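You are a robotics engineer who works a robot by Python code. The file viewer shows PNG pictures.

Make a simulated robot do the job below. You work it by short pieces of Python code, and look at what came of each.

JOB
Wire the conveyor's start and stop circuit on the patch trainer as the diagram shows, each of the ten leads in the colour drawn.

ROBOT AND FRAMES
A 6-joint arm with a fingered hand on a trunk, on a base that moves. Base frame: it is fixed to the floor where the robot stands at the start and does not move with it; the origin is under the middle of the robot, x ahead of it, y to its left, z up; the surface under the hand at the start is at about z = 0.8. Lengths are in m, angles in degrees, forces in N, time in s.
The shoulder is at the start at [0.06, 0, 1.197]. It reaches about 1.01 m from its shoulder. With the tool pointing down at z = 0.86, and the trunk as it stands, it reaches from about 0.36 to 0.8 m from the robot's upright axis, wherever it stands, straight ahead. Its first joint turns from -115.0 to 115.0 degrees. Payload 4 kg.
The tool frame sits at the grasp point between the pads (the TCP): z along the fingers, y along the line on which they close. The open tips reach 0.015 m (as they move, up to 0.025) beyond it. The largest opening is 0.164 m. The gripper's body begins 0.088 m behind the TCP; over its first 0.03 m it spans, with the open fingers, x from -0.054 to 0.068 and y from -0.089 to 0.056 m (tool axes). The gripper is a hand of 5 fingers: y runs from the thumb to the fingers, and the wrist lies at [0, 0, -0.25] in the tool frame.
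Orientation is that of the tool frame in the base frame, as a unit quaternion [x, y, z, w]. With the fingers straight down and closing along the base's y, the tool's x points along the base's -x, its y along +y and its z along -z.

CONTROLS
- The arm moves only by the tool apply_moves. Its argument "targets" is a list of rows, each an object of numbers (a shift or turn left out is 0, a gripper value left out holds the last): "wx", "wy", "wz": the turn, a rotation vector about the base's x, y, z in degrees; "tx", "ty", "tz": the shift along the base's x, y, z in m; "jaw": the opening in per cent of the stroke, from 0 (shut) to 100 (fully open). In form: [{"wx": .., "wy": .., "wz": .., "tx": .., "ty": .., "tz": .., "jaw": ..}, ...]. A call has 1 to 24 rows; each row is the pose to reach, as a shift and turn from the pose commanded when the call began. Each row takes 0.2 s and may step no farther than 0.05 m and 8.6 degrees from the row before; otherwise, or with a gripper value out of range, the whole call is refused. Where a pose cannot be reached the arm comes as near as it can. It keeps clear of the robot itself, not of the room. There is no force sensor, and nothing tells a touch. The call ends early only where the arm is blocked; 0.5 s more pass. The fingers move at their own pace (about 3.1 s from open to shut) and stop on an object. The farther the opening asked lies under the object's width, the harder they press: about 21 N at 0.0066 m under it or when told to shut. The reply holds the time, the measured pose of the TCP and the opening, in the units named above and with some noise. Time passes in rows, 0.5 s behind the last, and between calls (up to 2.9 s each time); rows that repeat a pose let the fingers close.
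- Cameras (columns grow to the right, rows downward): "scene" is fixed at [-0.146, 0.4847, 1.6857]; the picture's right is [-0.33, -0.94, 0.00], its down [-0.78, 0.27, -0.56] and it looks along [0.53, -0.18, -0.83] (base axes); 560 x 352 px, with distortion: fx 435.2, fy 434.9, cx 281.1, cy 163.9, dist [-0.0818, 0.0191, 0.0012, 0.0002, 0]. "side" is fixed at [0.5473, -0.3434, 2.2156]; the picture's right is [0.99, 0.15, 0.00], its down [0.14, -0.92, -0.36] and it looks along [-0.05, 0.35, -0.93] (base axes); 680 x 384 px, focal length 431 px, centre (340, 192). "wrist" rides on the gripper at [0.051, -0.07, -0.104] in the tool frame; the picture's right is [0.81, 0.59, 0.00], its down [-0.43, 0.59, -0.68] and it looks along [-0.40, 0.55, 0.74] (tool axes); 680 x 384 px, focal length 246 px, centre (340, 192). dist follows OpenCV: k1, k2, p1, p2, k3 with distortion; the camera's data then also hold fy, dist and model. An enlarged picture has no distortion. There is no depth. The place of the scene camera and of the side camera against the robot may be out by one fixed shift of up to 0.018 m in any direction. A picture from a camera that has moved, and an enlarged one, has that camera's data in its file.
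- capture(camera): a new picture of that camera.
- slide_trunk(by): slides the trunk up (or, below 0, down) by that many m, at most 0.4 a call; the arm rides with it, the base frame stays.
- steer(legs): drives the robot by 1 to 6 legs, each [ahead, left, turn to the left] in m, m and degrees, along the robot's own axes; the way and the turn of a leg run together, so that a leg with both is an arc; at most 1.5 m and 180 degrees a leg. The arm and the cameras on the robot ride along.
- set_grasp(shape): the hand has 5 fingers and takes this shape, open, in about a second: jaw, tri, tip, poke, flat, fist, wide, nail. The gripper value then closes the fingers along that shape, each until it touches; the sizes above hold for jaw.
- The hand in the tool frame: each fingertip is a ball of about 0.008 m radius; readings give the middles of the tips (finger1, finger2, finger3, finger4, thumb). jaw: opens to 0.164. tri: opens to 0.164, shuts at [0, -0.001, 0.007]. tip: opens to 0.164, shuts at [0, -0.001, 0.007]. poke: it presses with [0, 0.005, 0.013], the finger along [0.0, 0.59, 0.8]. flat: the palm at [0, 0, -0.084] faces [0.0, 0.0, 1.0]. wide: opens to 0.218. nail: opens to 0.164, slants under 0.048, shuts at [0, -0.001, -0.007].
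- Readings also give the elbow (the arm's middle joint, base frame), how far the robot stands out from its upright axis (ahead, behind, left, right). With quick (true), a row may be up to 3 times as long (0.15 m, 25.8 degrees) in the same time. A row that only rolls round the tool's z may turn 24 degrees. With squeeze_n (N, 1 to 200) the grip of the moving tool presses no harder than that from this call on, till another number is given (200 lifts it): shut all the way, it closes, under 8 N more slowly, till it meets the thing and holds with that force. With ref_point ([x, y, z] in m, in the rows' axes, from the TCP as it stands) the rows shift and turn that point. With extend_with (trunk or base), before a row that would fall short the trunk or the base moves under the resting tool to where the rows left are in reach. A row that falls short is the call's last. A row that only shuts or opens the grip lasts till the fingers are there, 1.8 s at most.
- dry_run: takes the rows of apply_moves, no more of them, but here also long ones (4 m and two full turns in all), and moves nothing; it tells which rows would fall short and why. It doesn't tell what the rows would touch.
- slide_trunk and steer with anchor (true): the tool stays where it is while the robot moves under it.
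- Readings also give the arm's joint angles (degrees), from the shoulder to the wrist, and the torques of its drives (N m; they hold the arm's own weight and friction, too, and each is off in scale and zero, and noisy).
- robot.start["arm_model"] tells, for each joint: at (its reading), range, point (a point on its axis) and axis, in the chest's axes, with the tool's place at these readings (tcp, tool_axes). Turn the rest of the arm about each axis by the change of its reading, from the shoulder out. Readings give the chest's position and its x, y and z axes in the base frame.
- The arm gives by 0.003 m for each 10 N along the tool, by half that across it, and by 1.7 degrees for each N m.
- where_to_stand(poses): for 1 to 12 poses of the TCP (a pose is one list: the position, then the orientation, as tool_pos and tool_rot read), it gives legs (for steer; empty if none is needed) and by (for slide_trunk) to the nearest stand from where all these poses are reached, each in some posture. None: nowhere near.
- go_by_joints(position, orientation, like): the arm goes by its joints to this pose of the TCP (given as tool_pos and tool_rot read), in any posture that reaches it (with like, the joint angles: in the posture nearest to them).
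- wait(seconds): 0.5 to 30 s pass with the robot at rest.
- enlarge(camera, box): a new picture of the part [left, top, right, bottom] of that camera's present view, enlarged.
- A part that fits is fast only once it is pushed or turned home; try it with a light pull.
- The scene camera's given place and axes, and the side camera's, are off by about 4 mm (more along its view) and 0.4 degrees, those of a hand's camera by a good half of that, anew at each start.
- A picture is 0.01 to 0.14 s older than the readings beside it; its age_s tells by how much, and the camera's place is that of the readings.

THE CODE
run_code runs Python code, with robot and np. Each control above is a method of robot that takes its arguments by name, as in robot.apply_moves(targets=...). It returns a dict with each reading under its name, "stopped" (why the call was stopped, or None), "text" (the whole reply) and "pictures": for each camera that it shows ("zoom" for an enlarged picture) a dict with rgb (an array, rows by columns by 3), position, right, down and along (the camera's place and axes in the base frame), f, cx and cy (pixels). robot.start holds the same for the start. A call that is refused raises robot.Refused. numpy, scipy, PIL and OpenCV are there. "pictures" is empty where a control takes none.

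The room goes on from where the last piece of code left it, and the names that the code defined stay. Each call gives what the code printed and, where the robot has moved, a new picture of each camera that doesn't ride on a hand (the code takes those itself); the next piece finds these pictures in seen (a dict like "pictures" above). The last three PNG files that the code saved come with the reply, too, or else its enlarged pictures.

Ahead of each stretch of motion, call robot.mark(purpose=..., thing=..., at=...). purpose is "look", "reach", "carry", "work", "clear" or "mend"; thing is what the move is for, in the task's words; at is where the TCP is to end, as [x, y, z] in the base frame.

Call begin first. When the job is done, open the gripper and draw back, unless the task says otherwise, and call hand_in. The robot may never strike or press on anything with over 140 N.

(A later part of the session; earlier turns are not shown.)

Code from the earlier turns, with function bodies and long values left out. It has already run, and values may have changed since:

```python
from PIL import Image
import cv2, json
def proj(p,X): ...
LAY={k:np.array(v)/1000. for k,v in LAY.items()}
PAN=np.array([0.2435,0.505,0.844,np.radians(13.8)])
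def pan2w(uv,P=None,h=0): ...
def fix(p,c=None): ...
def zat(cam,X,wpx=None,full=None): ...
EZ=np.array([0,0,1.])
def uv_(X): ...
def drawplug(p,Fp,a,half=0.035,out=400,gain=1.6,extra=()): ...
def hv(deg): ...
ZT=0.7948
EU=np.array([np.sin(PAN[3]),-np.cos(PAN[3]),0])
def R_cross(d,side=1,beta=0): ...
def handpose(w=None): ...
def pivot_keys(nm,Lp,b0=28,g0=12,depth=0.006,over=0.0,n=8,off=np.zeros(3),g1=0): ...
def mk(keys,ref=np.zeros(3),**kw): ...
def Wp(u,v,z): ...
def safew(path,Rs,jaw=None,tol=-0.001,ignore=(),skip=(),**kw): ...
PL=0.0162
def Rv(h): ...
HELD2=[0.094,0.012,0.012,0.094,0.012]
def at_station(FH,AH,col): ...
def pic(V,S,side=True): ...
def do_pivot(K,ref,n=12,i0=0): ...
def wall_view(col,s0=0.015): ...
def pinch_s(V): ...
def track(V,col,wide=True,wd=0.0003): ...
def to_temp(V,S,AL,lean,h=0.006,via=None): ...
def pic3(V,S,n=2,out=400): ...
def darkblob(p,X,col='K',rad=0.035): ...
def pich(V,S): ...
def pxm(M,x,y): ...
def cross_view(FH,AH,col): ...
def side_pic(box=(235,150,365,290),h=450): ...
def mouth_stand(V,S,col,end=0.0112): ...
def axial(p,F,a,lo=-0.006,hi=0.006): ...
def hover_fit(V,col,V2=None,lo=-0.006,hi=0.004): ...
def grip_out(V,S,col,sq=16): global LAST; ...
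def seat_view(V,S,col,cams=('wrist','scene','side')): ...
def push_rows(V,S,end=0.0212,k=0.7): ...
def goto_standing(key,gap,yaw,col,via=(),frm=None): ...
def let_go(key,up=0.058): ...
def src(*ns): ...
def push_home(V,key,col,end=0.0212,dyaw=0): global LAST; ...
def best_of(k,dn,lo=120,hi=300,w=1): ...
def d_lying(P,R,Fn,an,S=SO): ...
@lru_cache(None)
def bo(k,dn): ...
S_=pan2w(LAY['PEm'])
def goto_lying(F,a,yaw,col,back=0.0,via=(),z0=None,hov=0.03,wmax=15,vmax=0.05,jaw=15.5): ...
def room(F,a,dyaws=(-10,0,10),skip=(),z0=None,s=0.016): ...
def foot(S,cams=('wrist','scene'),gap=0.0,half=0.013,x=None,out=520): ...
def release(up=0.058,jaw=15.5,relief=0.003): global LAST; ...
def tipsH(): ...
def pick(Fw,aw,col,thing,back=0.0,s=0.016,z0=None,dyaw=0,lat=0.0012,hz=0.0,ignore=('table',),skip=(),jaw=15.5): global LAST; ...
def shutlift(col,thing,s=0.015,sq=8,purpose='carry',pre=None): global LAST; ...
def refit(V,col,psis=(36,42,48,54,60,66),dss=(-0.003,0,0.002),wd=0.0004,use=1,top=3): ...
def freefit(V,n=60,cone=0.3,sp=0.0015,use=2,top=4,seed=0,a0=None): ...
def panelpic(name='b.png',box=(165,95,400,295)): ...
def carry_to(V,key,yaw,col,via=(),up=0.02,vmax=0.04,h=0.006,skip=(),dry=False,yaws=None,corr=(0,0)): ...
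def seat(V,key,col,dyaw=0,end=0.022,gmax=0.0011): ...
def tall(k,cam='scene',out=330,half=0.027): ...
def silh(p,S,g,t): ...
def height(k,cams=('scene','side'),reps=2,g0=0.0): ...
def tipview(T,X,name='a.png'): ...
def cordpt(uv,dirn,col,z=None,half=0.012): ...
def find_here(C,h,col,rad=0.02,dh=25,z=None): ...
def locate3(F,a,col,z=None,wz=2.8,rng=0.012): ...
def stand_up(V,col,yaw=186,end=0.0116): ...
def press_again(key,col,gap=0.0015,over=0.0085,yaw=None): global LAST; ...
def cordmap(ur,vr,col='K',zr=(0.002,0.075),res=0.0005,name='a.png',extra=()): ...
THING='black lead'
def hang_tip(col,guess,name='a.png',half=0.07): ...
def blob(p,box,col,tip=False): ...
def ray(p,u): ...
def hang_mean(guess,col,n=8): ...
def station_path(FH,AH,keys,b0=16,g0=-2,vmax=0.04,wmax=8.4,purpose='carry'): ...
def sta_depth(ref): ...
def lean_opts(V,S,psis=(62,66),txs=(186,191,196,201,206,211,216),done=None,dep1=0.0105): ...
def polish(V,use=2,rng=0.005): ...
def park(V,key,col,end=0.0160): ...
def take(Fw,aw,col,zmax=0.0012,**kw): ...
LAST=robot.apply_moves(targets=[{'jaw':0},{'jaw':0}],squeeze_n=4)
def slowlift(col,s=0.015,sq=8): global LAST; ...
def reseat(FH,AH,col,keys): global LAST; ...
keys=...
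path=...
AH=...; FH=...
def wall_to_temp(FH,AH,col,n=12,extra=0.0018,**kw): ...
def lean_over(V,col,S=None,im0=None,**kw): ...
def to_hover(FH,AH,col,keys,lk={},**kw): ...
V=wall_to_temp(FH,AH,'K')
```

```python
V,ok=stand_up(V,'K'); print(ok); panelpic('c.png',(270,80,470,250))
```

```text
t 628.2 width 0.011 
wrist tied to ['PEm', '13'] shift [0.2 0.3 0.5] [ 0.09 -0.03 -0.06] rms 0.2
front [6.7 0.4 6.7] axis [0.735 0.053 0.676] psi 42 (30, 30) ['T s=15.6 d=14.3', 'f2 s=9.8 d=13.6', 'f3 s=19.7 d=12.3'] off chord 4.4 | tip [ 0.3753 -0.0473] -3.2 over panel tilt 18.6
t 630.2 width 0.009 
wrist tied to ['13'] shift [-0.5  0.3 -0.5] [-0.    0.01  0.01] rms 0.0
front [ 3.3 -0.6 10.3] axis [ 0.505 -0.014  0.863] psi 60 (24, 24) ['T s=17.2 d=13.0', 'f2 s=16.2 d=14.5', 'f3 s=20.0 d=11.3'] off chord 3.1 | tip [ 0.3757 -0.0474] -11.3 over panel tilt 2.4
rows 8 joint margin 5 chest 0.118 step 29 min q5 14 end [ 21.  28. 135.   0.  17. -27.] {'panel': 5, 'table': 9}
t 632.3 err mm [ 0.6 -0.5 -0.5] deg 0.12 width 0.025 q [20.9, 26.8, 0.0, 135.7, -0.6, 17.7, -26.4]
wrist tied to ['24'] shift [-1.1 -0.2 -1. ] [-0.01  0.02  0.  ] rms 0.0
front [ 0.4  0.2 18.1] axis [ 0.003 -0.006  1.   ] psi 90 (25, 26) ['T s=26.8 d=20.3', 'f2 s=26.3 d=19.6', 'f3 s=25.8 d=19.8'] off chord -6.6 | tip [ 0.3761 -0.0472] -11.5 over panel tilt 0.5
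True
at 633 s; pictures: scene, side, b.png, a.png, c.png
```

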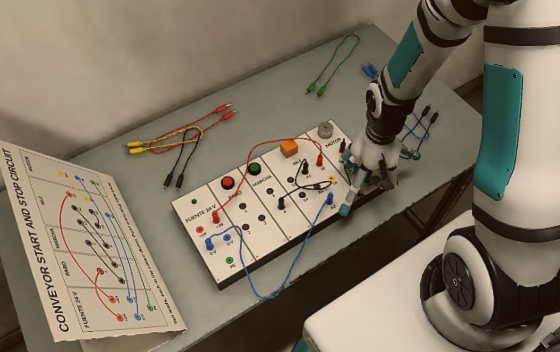

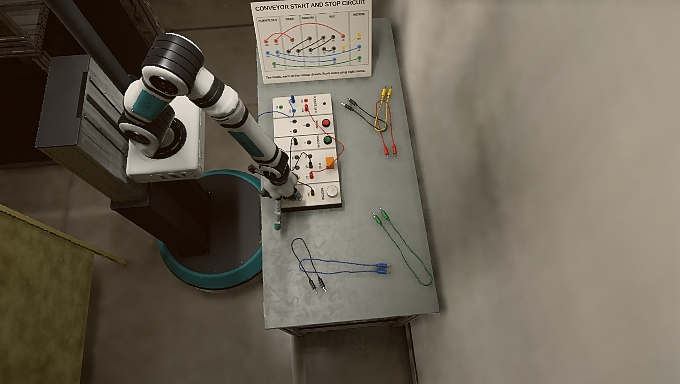

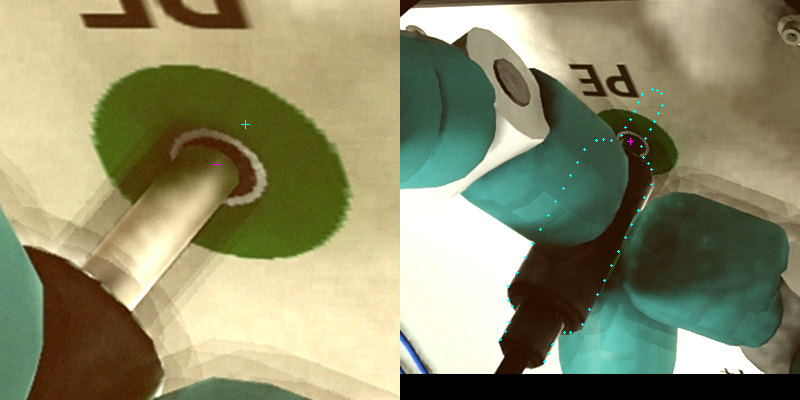

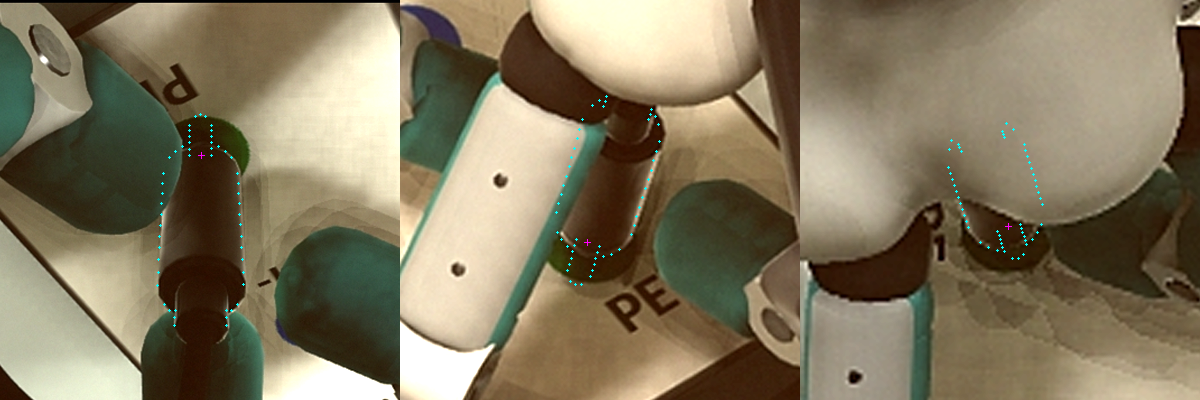

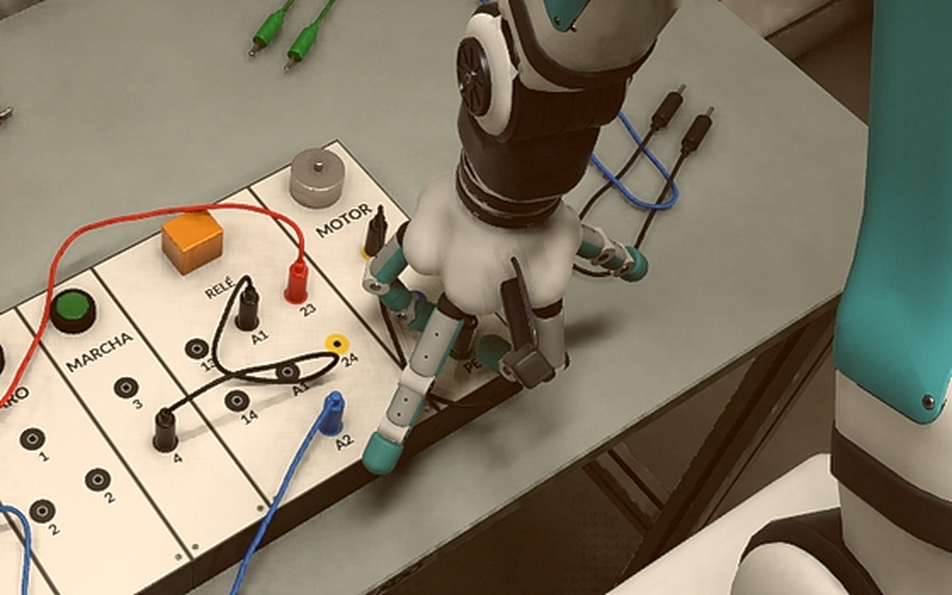

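```python
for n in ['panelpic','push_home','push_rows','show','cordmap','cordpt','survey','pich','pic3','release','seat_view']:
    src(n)
z=robot.capture(camera='scene'); Image.fromarray(z['pictures']['scene']['rgb']).save('a.png')
z=robot.capture(camera='wrist'); Image.fromarray(z['pictures']['wrist']['rgb']).save('b.png')
z=robot.capture(camera='side'); Image.fromarray(z['pictures']['side']['rgb']).save('c.png')
```

```text
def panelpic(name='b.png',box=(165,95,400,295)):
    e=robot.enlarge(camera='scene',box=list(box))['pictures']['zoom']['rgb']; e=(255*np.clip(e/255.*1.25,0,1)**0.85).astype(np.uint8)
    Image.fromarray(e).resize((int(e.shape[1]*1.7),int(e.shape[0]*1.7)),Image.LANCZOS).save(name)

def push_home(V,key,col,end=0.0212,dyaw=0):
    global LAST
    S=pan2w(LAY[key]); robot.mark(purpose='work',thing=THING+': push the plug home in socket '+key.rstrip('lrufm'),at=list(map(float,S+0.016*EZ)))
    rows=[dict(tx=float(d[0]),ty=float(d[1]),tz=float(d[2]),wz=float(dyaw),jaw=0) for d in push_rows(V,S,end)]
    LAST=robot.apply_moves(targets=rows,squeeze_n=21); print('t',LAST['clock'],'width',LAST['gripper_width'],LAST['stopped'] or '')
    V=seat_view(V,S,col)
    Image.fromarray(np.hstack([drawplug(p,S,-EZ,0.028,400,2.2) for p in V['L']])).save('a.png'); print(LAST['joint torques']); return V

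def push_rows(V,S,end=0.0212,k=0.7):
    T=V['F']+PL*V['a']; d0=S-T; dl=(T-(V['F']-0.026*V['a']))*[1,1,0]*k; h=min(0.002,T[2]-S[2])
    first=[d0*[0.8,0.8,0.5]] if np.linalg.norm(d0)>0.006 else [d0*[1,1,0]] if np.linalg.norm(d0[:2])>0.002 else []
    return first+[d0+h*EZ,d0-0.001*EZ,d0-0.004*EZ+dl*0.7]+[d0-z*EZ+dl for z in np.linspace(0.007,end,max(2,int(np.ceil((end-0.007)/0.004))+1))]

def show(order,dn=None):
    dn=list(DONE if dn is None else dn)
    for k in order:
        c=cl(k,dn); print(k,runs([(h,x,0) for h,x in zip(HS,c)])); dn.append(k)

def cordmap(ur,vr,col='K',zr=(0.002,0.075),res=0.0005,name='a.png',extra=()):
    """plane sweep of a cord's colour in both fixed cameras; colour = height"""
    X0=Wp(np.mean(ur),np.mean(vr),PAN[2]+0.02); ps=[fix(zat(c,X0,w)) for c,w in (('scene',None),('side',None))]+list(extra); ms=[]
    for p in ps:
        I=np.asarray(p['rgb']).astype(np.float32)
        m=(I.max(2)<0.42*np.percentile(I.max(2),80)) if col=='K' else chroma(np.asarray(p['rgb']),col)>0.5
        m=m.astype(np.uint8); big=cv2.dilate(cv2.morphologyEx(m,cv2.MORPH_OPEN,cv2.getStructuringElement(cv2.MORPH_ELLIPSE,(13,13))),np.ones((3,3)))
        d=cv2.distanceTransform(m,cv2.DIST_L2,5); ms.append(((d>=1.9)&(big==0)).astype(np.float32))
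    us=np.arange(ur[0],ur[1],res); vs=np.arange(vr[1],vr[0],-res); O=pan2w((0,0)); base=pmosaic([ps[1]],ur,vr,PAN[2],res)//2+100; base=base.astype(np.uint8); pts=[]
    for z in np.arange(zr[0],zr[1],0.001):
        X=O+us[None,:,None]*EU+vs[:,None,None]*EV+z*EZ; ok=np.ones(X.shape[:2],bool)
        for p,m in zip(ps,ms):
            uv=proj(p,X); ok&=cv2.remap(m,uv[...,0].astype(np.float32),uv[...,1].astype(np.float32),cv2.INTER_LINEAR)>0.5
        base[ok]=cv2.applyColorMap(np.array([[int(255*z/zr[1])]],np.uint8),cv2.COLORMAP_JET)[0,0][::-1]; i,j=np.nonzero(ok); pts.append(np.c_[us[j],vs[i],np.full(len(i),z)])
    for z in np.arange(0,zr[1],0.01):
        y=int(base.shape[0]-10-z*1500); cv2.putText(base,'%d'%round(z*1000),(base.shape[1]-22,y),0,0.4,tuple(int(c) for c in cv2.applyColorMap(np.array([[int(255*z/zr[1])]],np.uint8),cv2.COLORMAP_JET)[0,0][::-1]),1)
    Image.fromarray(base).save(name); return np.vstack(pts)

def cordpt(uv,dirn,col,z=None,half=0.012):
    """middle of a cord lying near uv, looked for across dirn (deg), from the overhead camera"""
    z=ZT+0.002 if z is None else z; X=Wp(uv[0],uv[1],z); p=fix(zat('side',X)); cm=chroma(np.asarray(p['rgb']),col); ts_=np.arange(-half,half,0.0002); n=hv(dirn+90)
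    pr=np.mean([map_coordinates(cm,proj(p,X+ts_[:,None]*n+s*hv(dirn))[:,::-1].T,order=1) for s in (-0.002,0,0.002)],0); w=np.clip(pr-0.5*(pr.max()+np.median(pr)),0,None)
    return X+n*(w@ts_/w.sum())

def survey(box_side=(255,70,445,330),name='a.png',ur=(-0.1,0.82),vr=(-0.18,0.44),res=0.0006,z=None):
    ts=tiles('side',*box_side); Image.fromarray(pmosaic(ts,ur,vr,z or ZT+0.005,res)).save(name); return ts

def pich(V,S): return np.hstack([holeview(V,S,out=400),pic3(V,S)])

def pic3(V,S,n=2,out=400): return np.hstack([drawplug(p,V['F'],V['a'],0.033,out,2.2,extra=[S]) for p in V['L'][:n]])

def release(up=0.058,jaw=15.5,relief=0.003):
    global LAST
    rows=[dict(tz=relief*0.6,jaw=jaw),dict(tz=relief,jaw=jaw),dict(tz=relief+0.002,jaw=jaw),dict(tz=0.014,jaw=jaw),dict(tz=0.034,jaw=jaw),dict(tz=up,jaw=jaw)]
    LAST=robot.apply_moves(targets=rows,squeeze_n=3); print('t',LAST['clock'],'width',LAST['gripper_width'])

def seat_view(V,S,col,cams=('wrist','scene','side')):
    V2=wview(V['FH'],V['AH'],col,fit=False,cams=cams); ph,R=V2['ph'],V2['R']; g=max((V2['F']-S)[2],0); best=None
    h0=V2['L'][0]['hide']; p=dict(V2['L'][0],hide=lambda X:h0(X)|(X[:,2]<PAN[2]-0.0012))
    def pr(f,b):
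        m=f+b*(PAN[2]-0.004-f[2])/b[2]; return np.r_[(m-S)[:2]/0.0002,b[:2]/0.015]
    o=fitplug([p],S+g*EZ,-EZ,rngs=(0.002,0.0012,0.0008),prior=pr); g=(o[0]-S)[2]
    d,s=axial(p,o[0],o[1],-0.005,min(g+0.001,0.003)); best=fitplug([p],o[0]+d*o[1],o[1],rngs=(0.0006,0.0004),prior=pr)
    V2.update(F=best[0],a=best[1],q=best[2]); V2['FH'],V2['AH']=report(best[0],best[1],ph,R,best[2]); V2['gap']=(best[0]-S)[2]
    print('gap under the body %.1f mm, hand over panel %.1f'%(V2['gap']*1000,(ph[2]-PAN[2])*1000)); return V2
at 633 s; pictures: a.png, b.png, c.png
```

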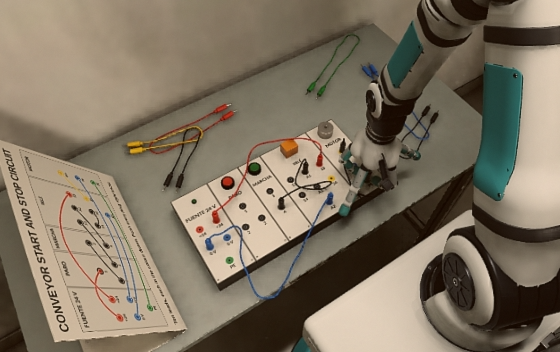

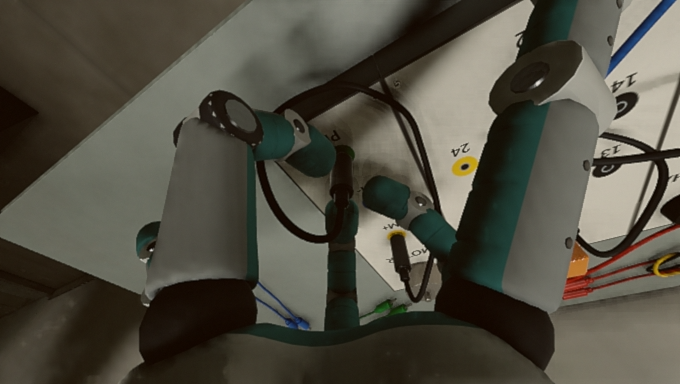

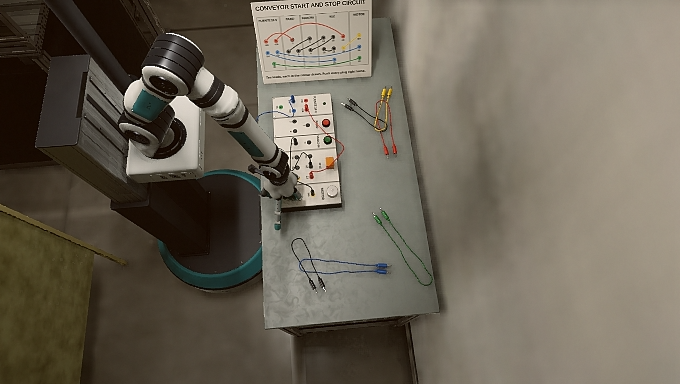

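```python
pts=cordmap((0.14,0.36),(-0.08,0.1),'K',name='a.png',res=0.0003)
panelpic('b.png',(255,130,355,230))
e=robot.enlarge(camera='side',box=[245,0,380,85])['pictures']['zoom']['rgb']; Image.fromarray(e).save('c.png')
print({k:np.round(v,4).tolist() for k,v in LAY.items()})
```

```text
{'+24l': [0.0, 0.0471], '+24r': [0.0401, 0.0471], '0Vl': [0.0, 0.0], '0Vr': [0.0401, 0.0], 'PEf': [0.0201, -0.0471], '1': [0.1051, 0.0471], '2l': [0.0852, 0.0], '2r': [0.1253, 0.0], '3': [0.1754, 0.0471], '4': [0.1754, 0.0], '13': [0.2306, 0.0471], 'A1u': [0.2706, 0.0471], '23': [0.3108, 0.0471], '14': [0.2306, 0.0], 'A1l': [0.2706, 0.0], '24': [0.3108, 0.0], 'A2': [0.2706, -0.0471], 'M+': [0.3759, 0.0471], 'M-': [0.3759, 0.0], 'PEm': [0.3759, -0.0471]}
at 633 s; pictures: a.png, b.png, c.png
```

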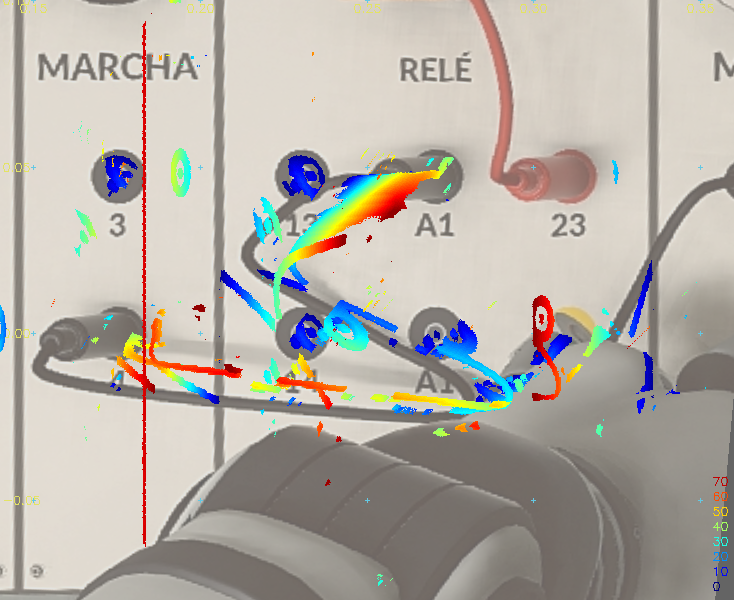

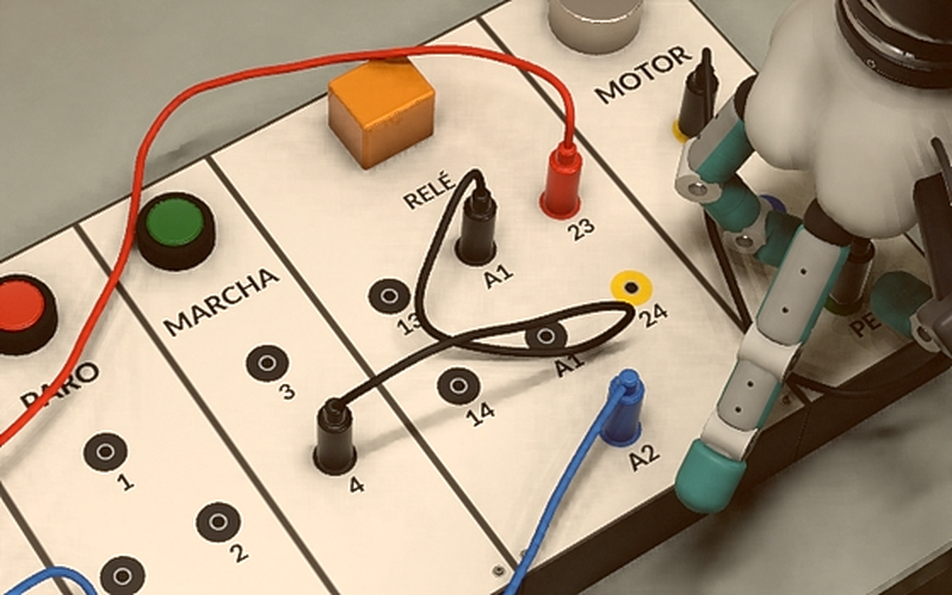

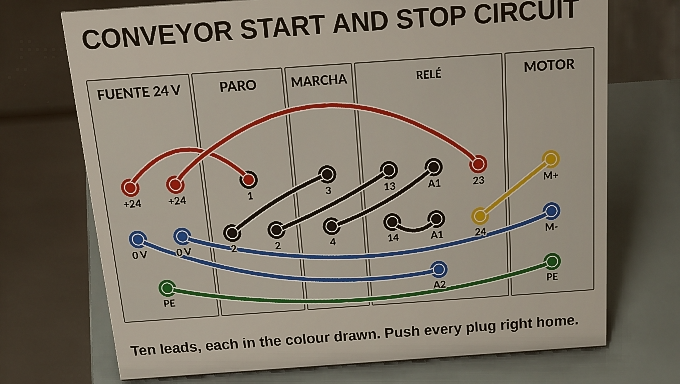

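```python
X0=Wp(0.25,0.005,PAN[2]+0.03)
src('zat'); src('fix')
ps_=[fix(zat('scene',X0)),fix(zat('side',X0))]
for p,n in zip(ps_,'ab'):
    I=np.asarray(p['rgb']); print(I.shape); Image.fromarray(I).resize((I.shape[1]*2,I.shape[0]*2),Image.LANCZOS).save(n+'.png')
print(PL, np.round(uv_(ps_[0]['position']),3), np.round(uv_(ps_[1]['position']),3))
```

```text
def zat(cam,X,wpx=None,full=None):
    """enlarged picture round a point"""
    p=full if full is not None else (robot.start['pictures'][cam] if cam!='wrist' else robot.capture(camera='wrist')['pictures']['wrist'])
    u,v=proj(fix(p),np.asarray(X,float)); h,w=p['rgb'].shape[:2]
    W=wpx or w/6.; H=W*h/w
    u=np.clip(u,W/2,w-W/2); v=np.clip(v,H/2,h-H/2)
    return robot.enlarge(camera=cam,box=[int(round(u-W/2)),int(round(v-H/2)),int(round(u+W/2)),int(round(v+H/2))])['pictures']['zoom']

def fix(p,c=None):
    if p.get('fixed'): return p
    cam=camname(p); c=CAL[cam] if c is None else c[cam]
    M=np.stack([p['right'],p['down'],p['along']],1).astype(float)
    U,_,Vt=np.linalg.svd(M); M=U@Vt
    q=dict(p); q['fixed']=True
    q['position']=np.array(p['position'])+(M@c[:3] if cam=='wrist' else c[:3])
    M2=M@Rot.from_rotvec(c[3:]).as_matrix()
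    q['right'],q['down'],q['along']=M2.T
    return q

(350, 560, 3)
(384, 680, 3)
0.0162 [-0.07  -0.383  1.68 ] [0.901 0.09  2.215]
at 633 s; pictures: a.png, b.png
```

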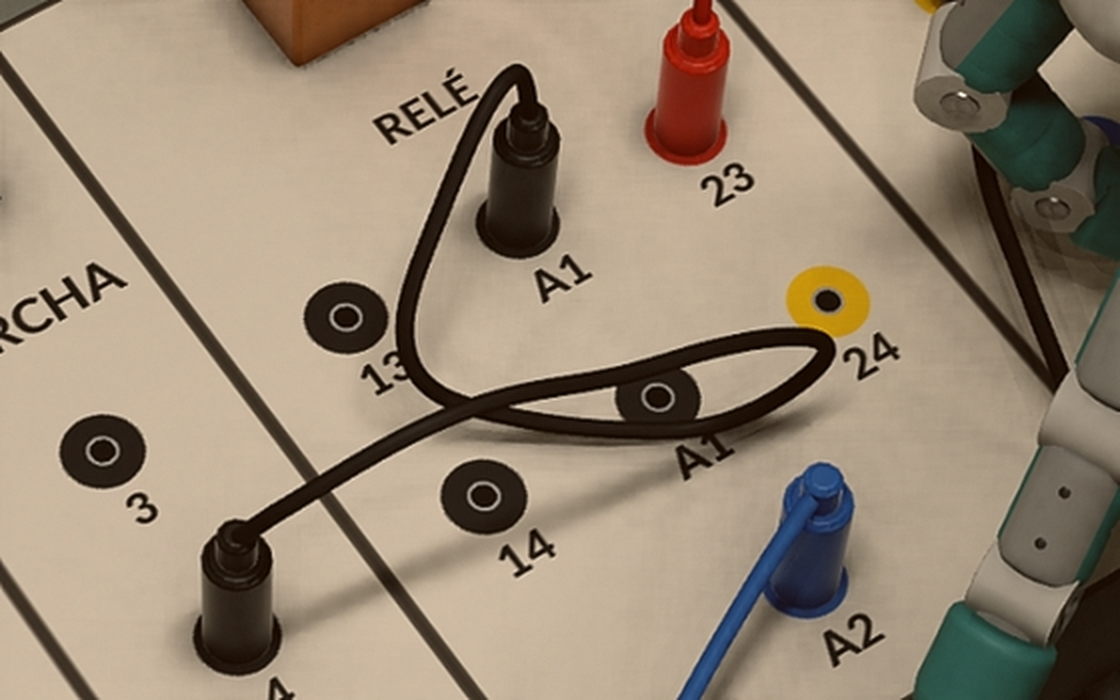

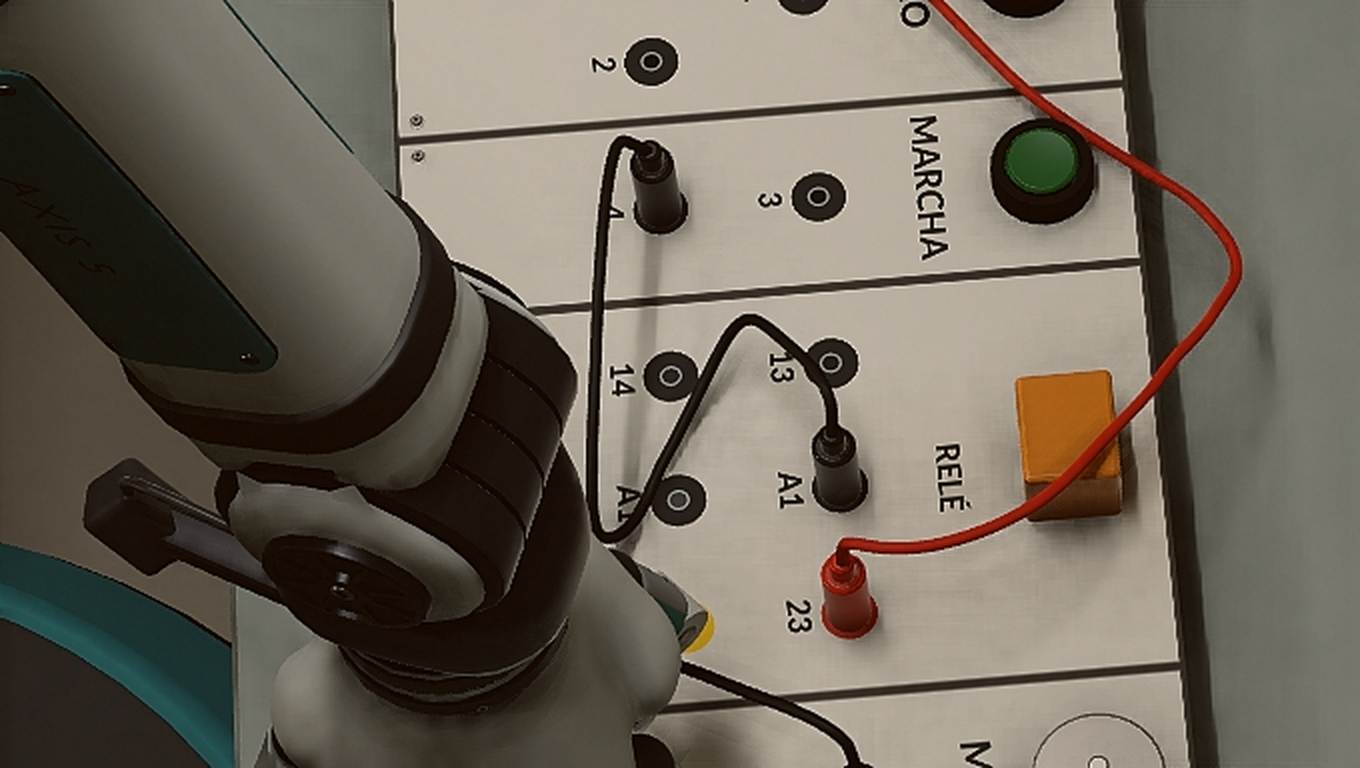

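```python
from scipy.interpolate import splprep, splev
from scipy.spatial import cKDTree
def dens(P,n=600):
    P=np.array(P,float); t,u=splprep(P.T,s=0,k=3); return np.array(splev(np.linspace(0,1,n),t)).T
def trace3(ps,tr,sc=2.):
    A=dens(tr[0],250)/sc; B=dens(tr[1],600)/sc
    def rays(p,U): 
        d=(U[:,0,None]-p['cx'])/p['f']*p['right']+(U[:,1,None]-p['cy'])/p['f']*p['down']+p['along']; return d/np.linalg.norm(d,axis=1)[:,None]
    a=rays(ps[0],A); b=rays(ps[1],B); o=ps[1]['position']-ps[0]['position']
    n=np.cross(a[:,None],b[None]); nn=np.linalg.norm(n,axis=2); D=np.abs(n@o)/nn
    t=(np.cross(o,b)[None]*n).sum(2)/nn**2; X=ps[0]['position']+t[...,None]*a[:,None]
    C=np.zeros_like(D); C[0]=D[0]+np.arange(len(B))*1e-4; bk=np.zeros(D.shape,int)
    for i in range(1,len(A)):
        T=np.full((30,len(B)),1e9)
        for s in range(30): T[s,s:]=C[i-1,:len(B)-s]+0.15*np.linalg.norm(X[i,s:]-X[i-1,:len(B)-s],axis=1)
        bk[i]=T.argmin(0); C[i]=T.min(0)+D[i]
    j=len(B)-1; out=[]
    for i in range(len(A)-1,-1,-1): out.append(np.r_[uv_(X[i,j])[:2],X[i,j,2]-PAN[2],D[i,j]]); j-=bk[i,j]
    return np.array(out[::-1])
trs=[[(238,535),(300,497),(400,440),(500,398),(620,375),(720,348),(790,336),(824,345),(815,372),(770,405),(700,429),(620,430),(520,420),(450,402),(410,365),(406,310),(435,220),(470,135),(500,85),(517,71),(526,88),(529,110)],
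     [(648,152),(625,142),(612,160),(602,240),(595,350),(592,450),(596,520),(610,540),(630,528),(655,485),(690,410),(720,350),(748,319),(780,336),(815,372),(831,405),(833,438)]]
KD=trace3(ps_,trs); print(np.round(KD[::8]*1000,1))
```

```text
[[175.5  -0.5  38.5   0.2]
 [180.3  -6.1  50.9   0.1]
 [187.   -8.5  56.5   0.1]
 [194.3 -10.2  60.5   0.1]
 [202.  -11.6  63.1   0. ]
 [210.4 -12.3  63.7   0.1]
 [219.3 -12.9  62.2   0.1]
 [228.2 -14.2  60.1   0.1]
 [237.2 -15.7  56.9   0.1]
 [246.6 -17.1  53.4   0.1]
 [256.1 -18.3  50.6   0.1]
 [265.5 -19.2  48.    0. ]
 [274.5 -20.3  45.3   0.1]
 [285.9 -21.9  38.3   0. ]
 [290.1 -21.   21.4   0.7]
 [285.7 -17.3   9.5   0. ]
 [279.2 -13.4   3.2   0. ]
 [271.8  -9.4  -0.    0.2]
 [263.8  -5.2   0.9   0.1]
 [255.9  -0.8   3.    0.1]
 [248.2   3.8   5.2   0. ]
 [240.6   8.4   7.7   0. ]
 [233.5  13.3  11.5   0. ]
 [228.1  18.9  18.3   0.2]
 [227.9  24.   26.8   0.1]
 [231.9  28.3  34.1   0.1]
 [237.5  32.   39.7   0. ]
 [243.6  35.6  44.9   0. ]
 [250.4  40.   48.4   0. ]
 [256.6  43.2  52.7   0.2]
 [265.7  47.1  54.5   0.1]
 [271.7  47.9  38.2   0. ]]
at 633 s; pictures: none, as the robot has not moved
```

```python
V=grip_out(V,S_,'K'); Image.fromarray(pic3(V,S_)).save('a.png')
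for via in ([(0.365,-0.044,0.075),(0.33,-0.025,0.095),(0.285,-0.003,0.085)],[(0.36,-0.04,0.07),(0.32,-0.015,0.085),(0.28,0.002,0.075)]):
    print(carry_to(V,'A1l',262,'K',via=via,dry=True))
```

```text
centre [0.3 0.5 1.1]
shut 633.4 0.0105
t 634.6 width 0.0065 
wrist tied to ['PEm', '24'] shift [-1.6 -1.6  0.2] [ 0.    0.01 -0.05] rms 0.2
front [ 0.1  0.4 20.8] axis [0.009 0.009 1.   ] psi 89 ((18, 19), 'axial -1.2 2.8') ['T s=27.9 d=11.2', 'f2 s=27.9 d=11.6', 'f3 s=27.6 d=12.3'] off chord -2.7 | tip [ 0.3763 -0.0472] 6.1 over panel tilt 0.6
rows 12 joint margin 10 chest 0.123 step 7 min q5 21 end [  3.  26. 132.   0.  22. -85.] {'relay': 21, 'panel': 30, '23': 22, 'A1u': 21, 'A2': 28, 'M+': 29}
{'n': 12, 'jm': np.float64(9.969741614249983), 'chest': np.float64(0.12313879031321075), 'step': np.float64(7.000480285500231), 'q5': np.float64(21.284562114040074), 'q': array([  2.9296,  26.2521, 131.8895,   0.0539,  21.8915, -85.2175]), 'worst': {'button': np.float64(0.08888288120083433), 'lamp': np.float64(0.21901045401899982), 'relay': np.float64(0.02050708603502365), 'motor': np.float64(0.04367641953605776), 'wall': np.float64(0.3411443103671954), 'diagram': np.float64(0.33910391356934755), 'panel': np.float64(0.029748987235459254), 'table': np.float64(0.07517988600004742), '23': np.float64(0.022425826998977938), '4': np.float64(0.04820147470648571), 'A1u': np.float64(0.021425792778582767), 'A2': np.float64(0.028230727803636405), '0Vl': np.float64(0.2115133186899396), '+24r': np.float64(0.17961639589024006), 'M+': np.float64(0.0294888957142077)}, 'Qs': array([[ 20.1898,  22.6976, 136.196 ,  -0.182 ,  21.2846, -29.9535],
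       [ 19.5482,  20.1115, 136.7313,   0.0211,  23.2313, -36.1152],
       [ 18.2257,  17.8667, 137.0303,   0.0806,  25.1434, -43.1157],
       [ 15.8135,  16.4371, 136.6175,   0.0709,  26.9844, -48.9633],
       [ 12.9926,  16.0222, 135.8107,   0.0627,  28.2046, -54.4042],
       [ 10.2186,  16.6993, 134.9267,   0.0569,  28.4101, -59.8946],
       [  7.3712,  17.8926, 133.8421,   0.0515,  28.3001, -65.3121],
       [  5.1667,  19.1589, 133.0702,   0.0478,  27.8048, -71.3741],
       [  3.8905,  20.5326, 132.7649,   0.0468,  26.736 , -78.367 ],
       [  3.1165,  22.4918, 132.4488,   0.0478,  25.0925, -83.7968],
       [  2.9299,  25.2763, 132.048 ,   0.0521,  22.7088, -85.2158],
       [  2.9296,  26.2521, 131.8895,   0.0539,  21.8915, -85.2175]])}
rows 12 joint margin 10 chest 0.127 step 7 min q5 21 end [  3.  26. 132.   0.  22. -85.] {'relay': 21, 'panel': 30, '23': 22, 'A1u': 21, 'A2': 28, 'M+': 22}
{'n': 12, 'jm': np.float64(10.494002324916266), 'chest': np.float64(0.12667668672160404), 'step': np.float64(6.819243116167101), 'q5': np.float64(21.109399404891036), 'q': array([  2.9296,  26.2521, 131.8895,   0.0539,  21.8915, -85.2175]), 'worst': {'button': np.float64(0.08888288120083433), 'lamp': np.float64(0.21901045401899982), 'relay': np.float64(0.02050708603502365), 'motor': np.float64(0.04367641953605776), 'wall': np.float64(0.3411443103671954), 'diagram': np.float64(0.33910391356934755), 'panel': np.float64(0.029748987235459254), 'table': np.float64(0.07517988600004742), '23': np.float64(0.022425826998977938), '4': np.float64(0.04820147470648571), 'A1u': np.float64(0.021425792778582767), 'A2': np.float64(0.028230727803636405), '0Vl': np.float64(0.2115133186899396), '+24r': np.float64(0.17961639589024006), 'M+': np.float64(0.021863568986213368)}, 'Qs': array([[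 19.9016,  22.9925, 136.0802,  -0.1895,  21.1094, -29.6433],
       [ 18.92  ,  20.8781, 136.4286,   0.0107,  22.7723, -35.4367],
       [ 17.3016,  19.2683, 136.506 ,   0.0814,  24.2655, -42.1191],
       [ 15.1192,  18.5062, 135.94  ,   0.073 ,  25.5923, -48.165 ],
       [ 12.6545,  18.3079, 134.9904,   0.0652,  26.7389, -53.9295],
       [ 10.2311,  18.5988, 134.1326,   0.0591,  27.3047, -59.737 ],
       [  7.6149,  19.4137, 133.282 ,   0.0536,  27.3391, -65.3528],
       [  5.2339,  20.5638, 132.453 ,   0.0492,  27.0171, -71.2047],
       [  3.8177,  21.6848, 132.1187,   0.0474,  26.2299, -78.0239],
       [  3.1276,  22.853 , 132.2636,   0.0482,  24.9165, -83.513 ],
       [  2.9299,  25.2801, 132.0474,   0.0521,  22.7055, -85.2159],
       [  2.9296,  26.2521, 131.8895,   0.0539,  21.8915, -85.2175]])}
at 635 s; pictures: scene, side, a.png
```

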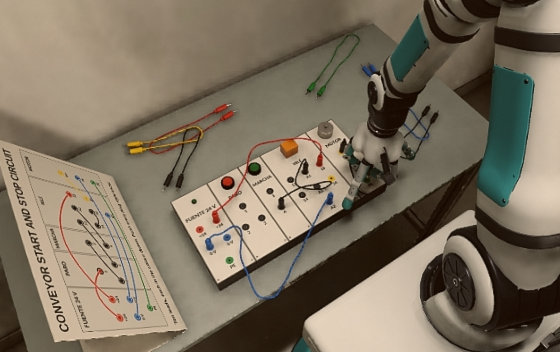

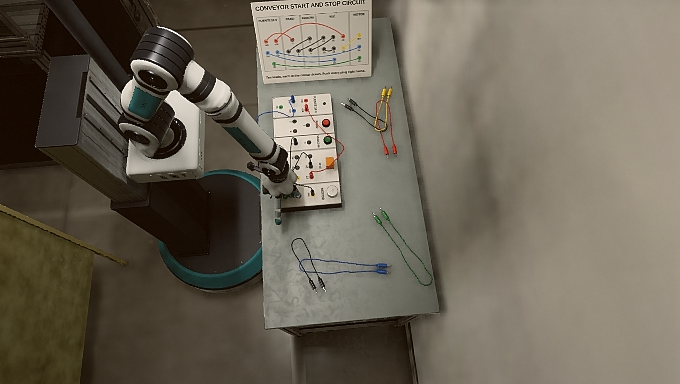

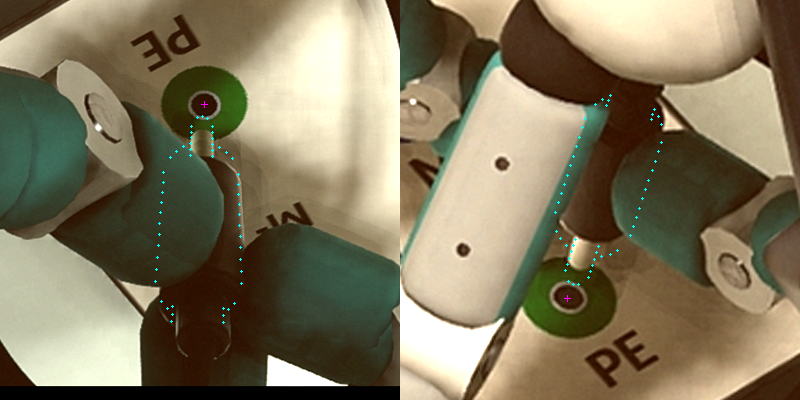

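```python
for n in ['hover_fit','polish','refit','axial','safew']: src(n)
V2=hover_fit(dict(FH=V['FH']-0.0042*V['AH'],AH=V['AH']),'K',lo=-0.002,hi=0.002); Image.fromarray(pic3(V2,S_)).save('a.png'); print(LAST['gripper_width'])
```

```text
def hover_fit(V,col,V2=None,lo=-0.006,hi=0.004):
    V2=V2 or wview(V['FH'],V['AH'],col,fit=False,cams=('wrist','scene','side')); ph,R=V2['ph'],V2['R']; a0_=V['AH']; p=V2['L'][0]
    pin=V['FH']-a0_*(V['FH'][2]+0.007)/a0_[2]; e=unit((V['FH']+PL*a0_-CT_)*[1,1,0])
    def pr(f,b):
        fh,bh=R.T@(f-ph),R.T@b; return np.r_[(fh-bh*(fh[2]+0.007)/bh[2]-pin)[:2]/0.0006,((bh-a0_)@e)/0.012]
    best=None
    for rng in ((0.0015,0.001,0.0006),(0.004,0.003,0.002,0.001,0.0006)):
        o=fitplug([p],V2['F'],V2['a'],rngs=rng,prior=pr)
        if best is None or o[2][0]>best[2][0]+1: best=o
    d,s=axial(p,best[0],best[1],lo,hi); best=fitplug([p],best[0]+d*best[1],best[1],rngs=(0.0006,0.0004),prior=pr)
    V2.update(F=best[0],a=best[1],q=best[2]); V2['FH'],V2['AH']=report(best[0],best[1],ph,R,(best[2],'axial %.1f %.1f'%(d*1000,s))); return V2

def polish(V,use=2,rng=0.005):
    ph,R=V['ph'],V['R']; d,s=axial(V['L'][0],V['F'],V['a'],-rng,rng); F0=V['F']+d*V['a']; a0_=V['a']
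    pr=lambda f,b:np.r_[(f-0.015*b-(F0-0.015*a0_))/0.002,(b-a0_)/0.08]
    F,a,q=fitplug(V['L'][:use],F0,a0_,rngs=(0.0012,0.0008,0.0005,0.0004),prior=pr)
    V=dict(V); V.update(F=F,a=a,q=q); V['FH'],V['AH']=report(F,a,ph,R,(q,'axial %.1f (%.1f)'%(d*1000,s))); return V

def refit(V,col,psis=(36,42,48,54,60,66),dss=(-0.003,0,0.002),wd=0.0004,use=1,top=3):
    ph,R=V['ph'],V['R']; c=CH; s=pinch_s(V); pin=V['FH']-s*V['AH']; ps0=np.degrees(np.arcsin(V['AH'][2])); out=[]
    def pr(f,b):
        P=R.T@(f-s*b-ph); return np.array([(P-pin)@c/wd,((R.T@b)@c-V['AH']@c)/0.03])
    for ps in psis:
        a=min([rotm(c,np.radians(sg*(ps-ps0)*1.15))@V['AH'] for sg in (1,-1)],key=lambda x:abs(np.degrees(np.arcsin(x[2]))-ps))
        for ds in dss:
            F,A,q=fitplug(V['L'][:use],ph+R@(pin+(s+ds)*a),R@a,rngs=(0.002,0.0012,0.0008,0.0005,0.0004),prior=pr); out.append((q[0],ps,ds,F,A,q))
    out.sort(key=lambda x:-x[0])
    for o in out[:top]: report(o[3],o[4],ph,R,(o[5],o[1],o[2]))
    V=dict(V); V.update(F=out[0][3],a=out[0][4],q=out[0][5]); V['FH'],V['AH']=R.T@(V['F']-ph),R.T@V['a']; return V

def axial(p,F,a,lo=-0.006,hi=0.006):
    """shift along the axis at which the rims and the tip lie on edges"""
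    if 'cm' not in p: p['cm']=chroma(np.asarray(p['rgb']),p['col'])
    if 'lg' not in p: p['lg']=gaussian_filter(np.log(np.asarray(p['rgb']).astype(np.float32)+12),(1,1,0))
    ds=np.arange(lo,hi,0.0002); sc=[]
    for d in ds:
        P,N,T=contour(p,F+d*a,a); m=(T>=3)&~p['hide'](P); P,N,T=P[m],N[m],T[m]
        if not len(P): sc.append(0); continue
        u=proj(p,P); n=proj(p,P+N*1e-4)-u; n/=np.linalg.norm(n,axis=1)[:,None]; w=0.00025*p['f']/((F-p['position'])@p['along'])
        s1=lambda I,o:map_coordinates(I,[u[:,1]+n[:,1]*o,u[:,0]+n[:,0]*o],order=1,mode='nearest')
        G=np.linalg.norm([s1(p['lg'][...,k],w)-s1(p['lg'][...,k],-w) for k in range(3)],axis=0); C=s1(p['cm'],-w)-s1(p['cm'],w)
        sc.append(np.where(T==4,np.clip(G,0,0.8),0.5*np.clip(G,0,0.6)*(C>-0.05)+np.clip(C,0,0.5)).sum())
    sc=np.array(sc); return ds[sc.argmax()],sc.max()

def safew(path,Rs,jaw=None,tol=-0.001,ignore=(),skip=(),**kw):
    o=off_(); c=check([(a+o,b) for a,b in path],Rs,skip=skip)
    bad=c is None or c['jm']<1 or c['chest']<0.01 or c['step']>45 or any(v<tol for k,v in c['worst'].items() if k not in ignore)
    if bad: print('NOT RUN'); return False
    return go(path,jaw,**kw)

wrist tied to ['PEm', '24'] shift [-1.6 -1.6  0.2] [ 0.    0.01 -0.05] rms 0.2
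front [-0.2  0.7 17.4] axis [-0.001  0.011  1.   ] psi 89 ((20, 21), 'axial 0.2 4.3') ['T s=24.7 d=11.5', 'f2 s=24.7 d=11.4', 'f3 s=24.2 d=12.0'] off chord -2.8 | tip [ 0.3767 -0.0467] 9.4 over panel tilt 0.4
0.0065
at 635 s; pictures: a.png
```

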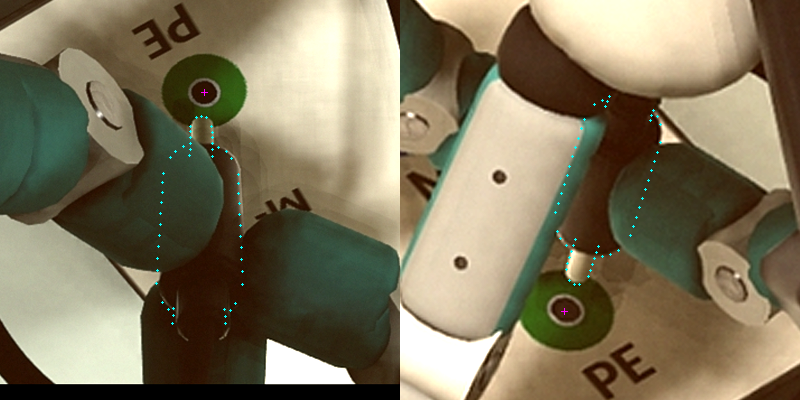

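```python
V=V2
V=carry_to(V,'A1l',262,'K',via=[(0.365,-0.044,0.075),(0.33,-0.02,0.095),(0.283,0.001,0.085)])
panelpic('b.png',(255,130,385,230))
Image.fromarray(robot.capture(camera='wrist')['pictures']['wrist']['rgb']).save('c.png')
```

```text
rows 12 joint margin 10 chest 0.123 step 7 min q5 21 end [  3.  27. 132.   0.  21. -85.] {'relay': 20, 'panel': 26, '23': 21, 'A1u': 21, 'A2': 27}
t 637.3 err mm [0.  0.3 0.4] deg 0.56 width 0.0065 q [3.6, 25.5, 0.0, 132.5, 1.1, 21.9, -86.7]
wrist tied to ['24', '3', '1'] shift [ 1.1  0.4 -0.7] [-0. -0. -0.] rms 0.1
front [ 0.1  1.4 19. ] axis [-0.002  0.008  1.   ] psi 90 ((23, 25), 'axial -0.0 5.8') ['T s=26.2 d=12.2', 'f2 s=26.3 d=10.6', 'f3 s=25.9 d=11.6'] off chord -3.4 | tip [ 0.2695 -0.0003] 5.2 over panel tilt 0.9
tip off the hole [-1.1 -0.3  5.2]
at 637 s; pictures: scene, side, a.png, b.png, c.png
```

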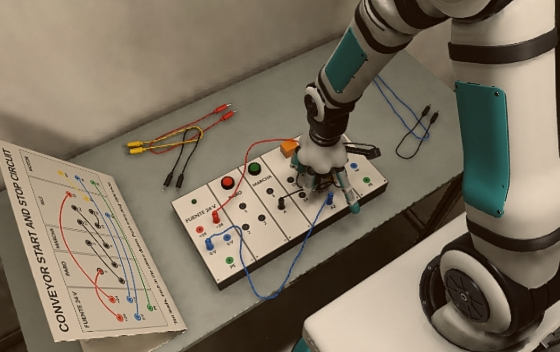

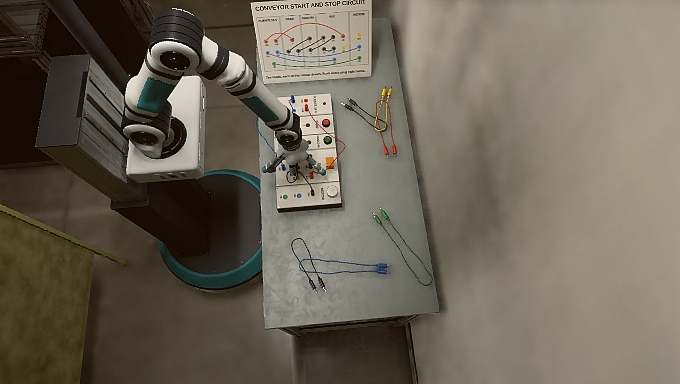

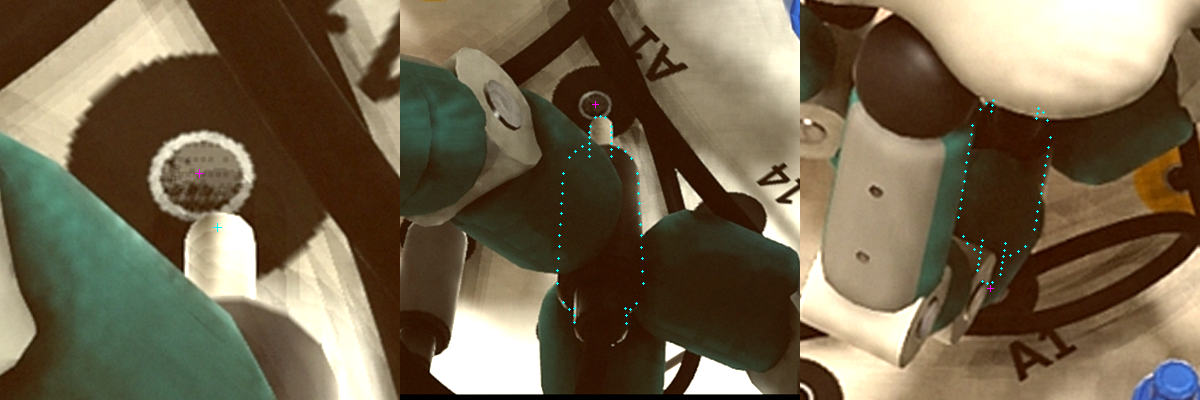

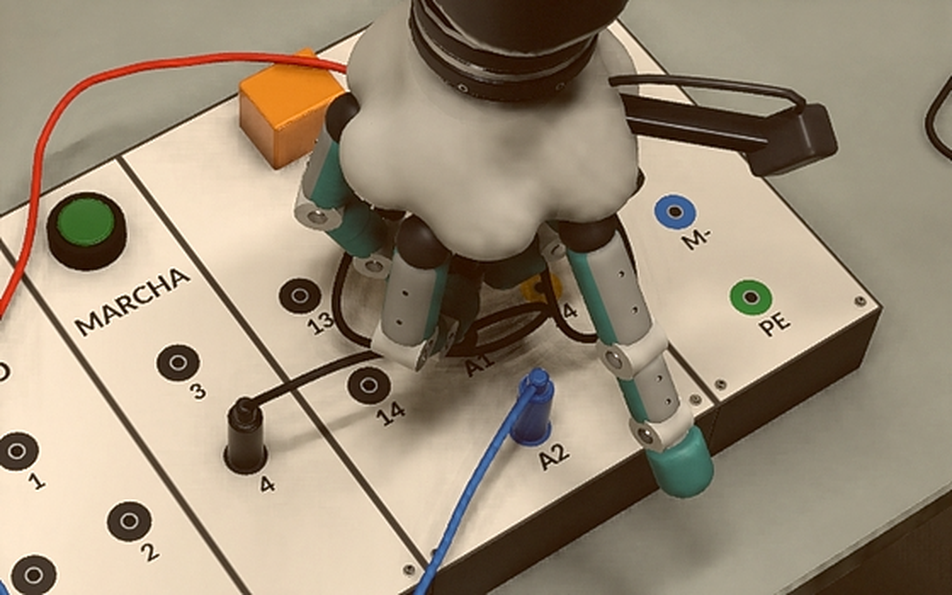

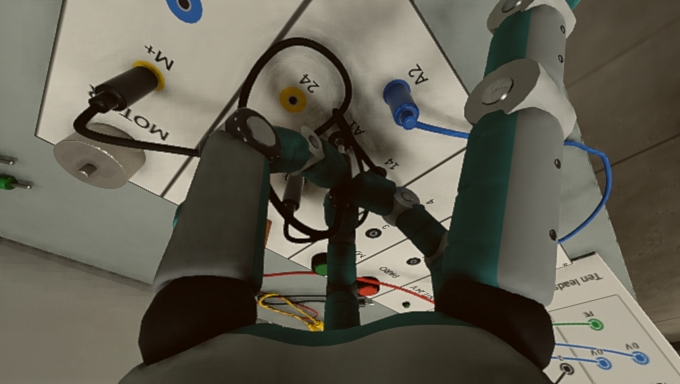

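```python
S=pan2w(LAY['A1l'])
pw=fix(zat('wrist',S+0.005*EZ,wpx=140)); pc=fix(zat('scene',S+0.01*EZ))
def gam(I,g=0.55): return (255*(np.asarray(I)/255.)**g).astype(np.uint8)
def ringpic(p,S,k=2,g=0.55):
    I=cv2.resize(gam(p['rgb'],g),None,fx=k,fy=k,interpolation=cv2.INTER_CUBIC)
    for r,z,c in ((0.0065,0,(255,0,255)),(0.0065,0.01,(0,255,255)),(0.0065,0.02,(255,255,0))):
        for h in range(0,360,15):
            u=(proj(p,S+r*hv(h)+z*EZ)+0.5)*k-0.5; cv2.circle(I,(int(u[0]),int(u[1])),1,c,-1)
    return I
Image.fromarray(ringpic(pw,S)).save('a.png'); Image.fromarray(ringpic(pc,S)).save('b.png'); print(np.round(uv_(pw['position'])-uv_(S),3))
```

```text
[ 0.064 -0.063  0.147]
at 637 s; pictures: a.png, b.png
```

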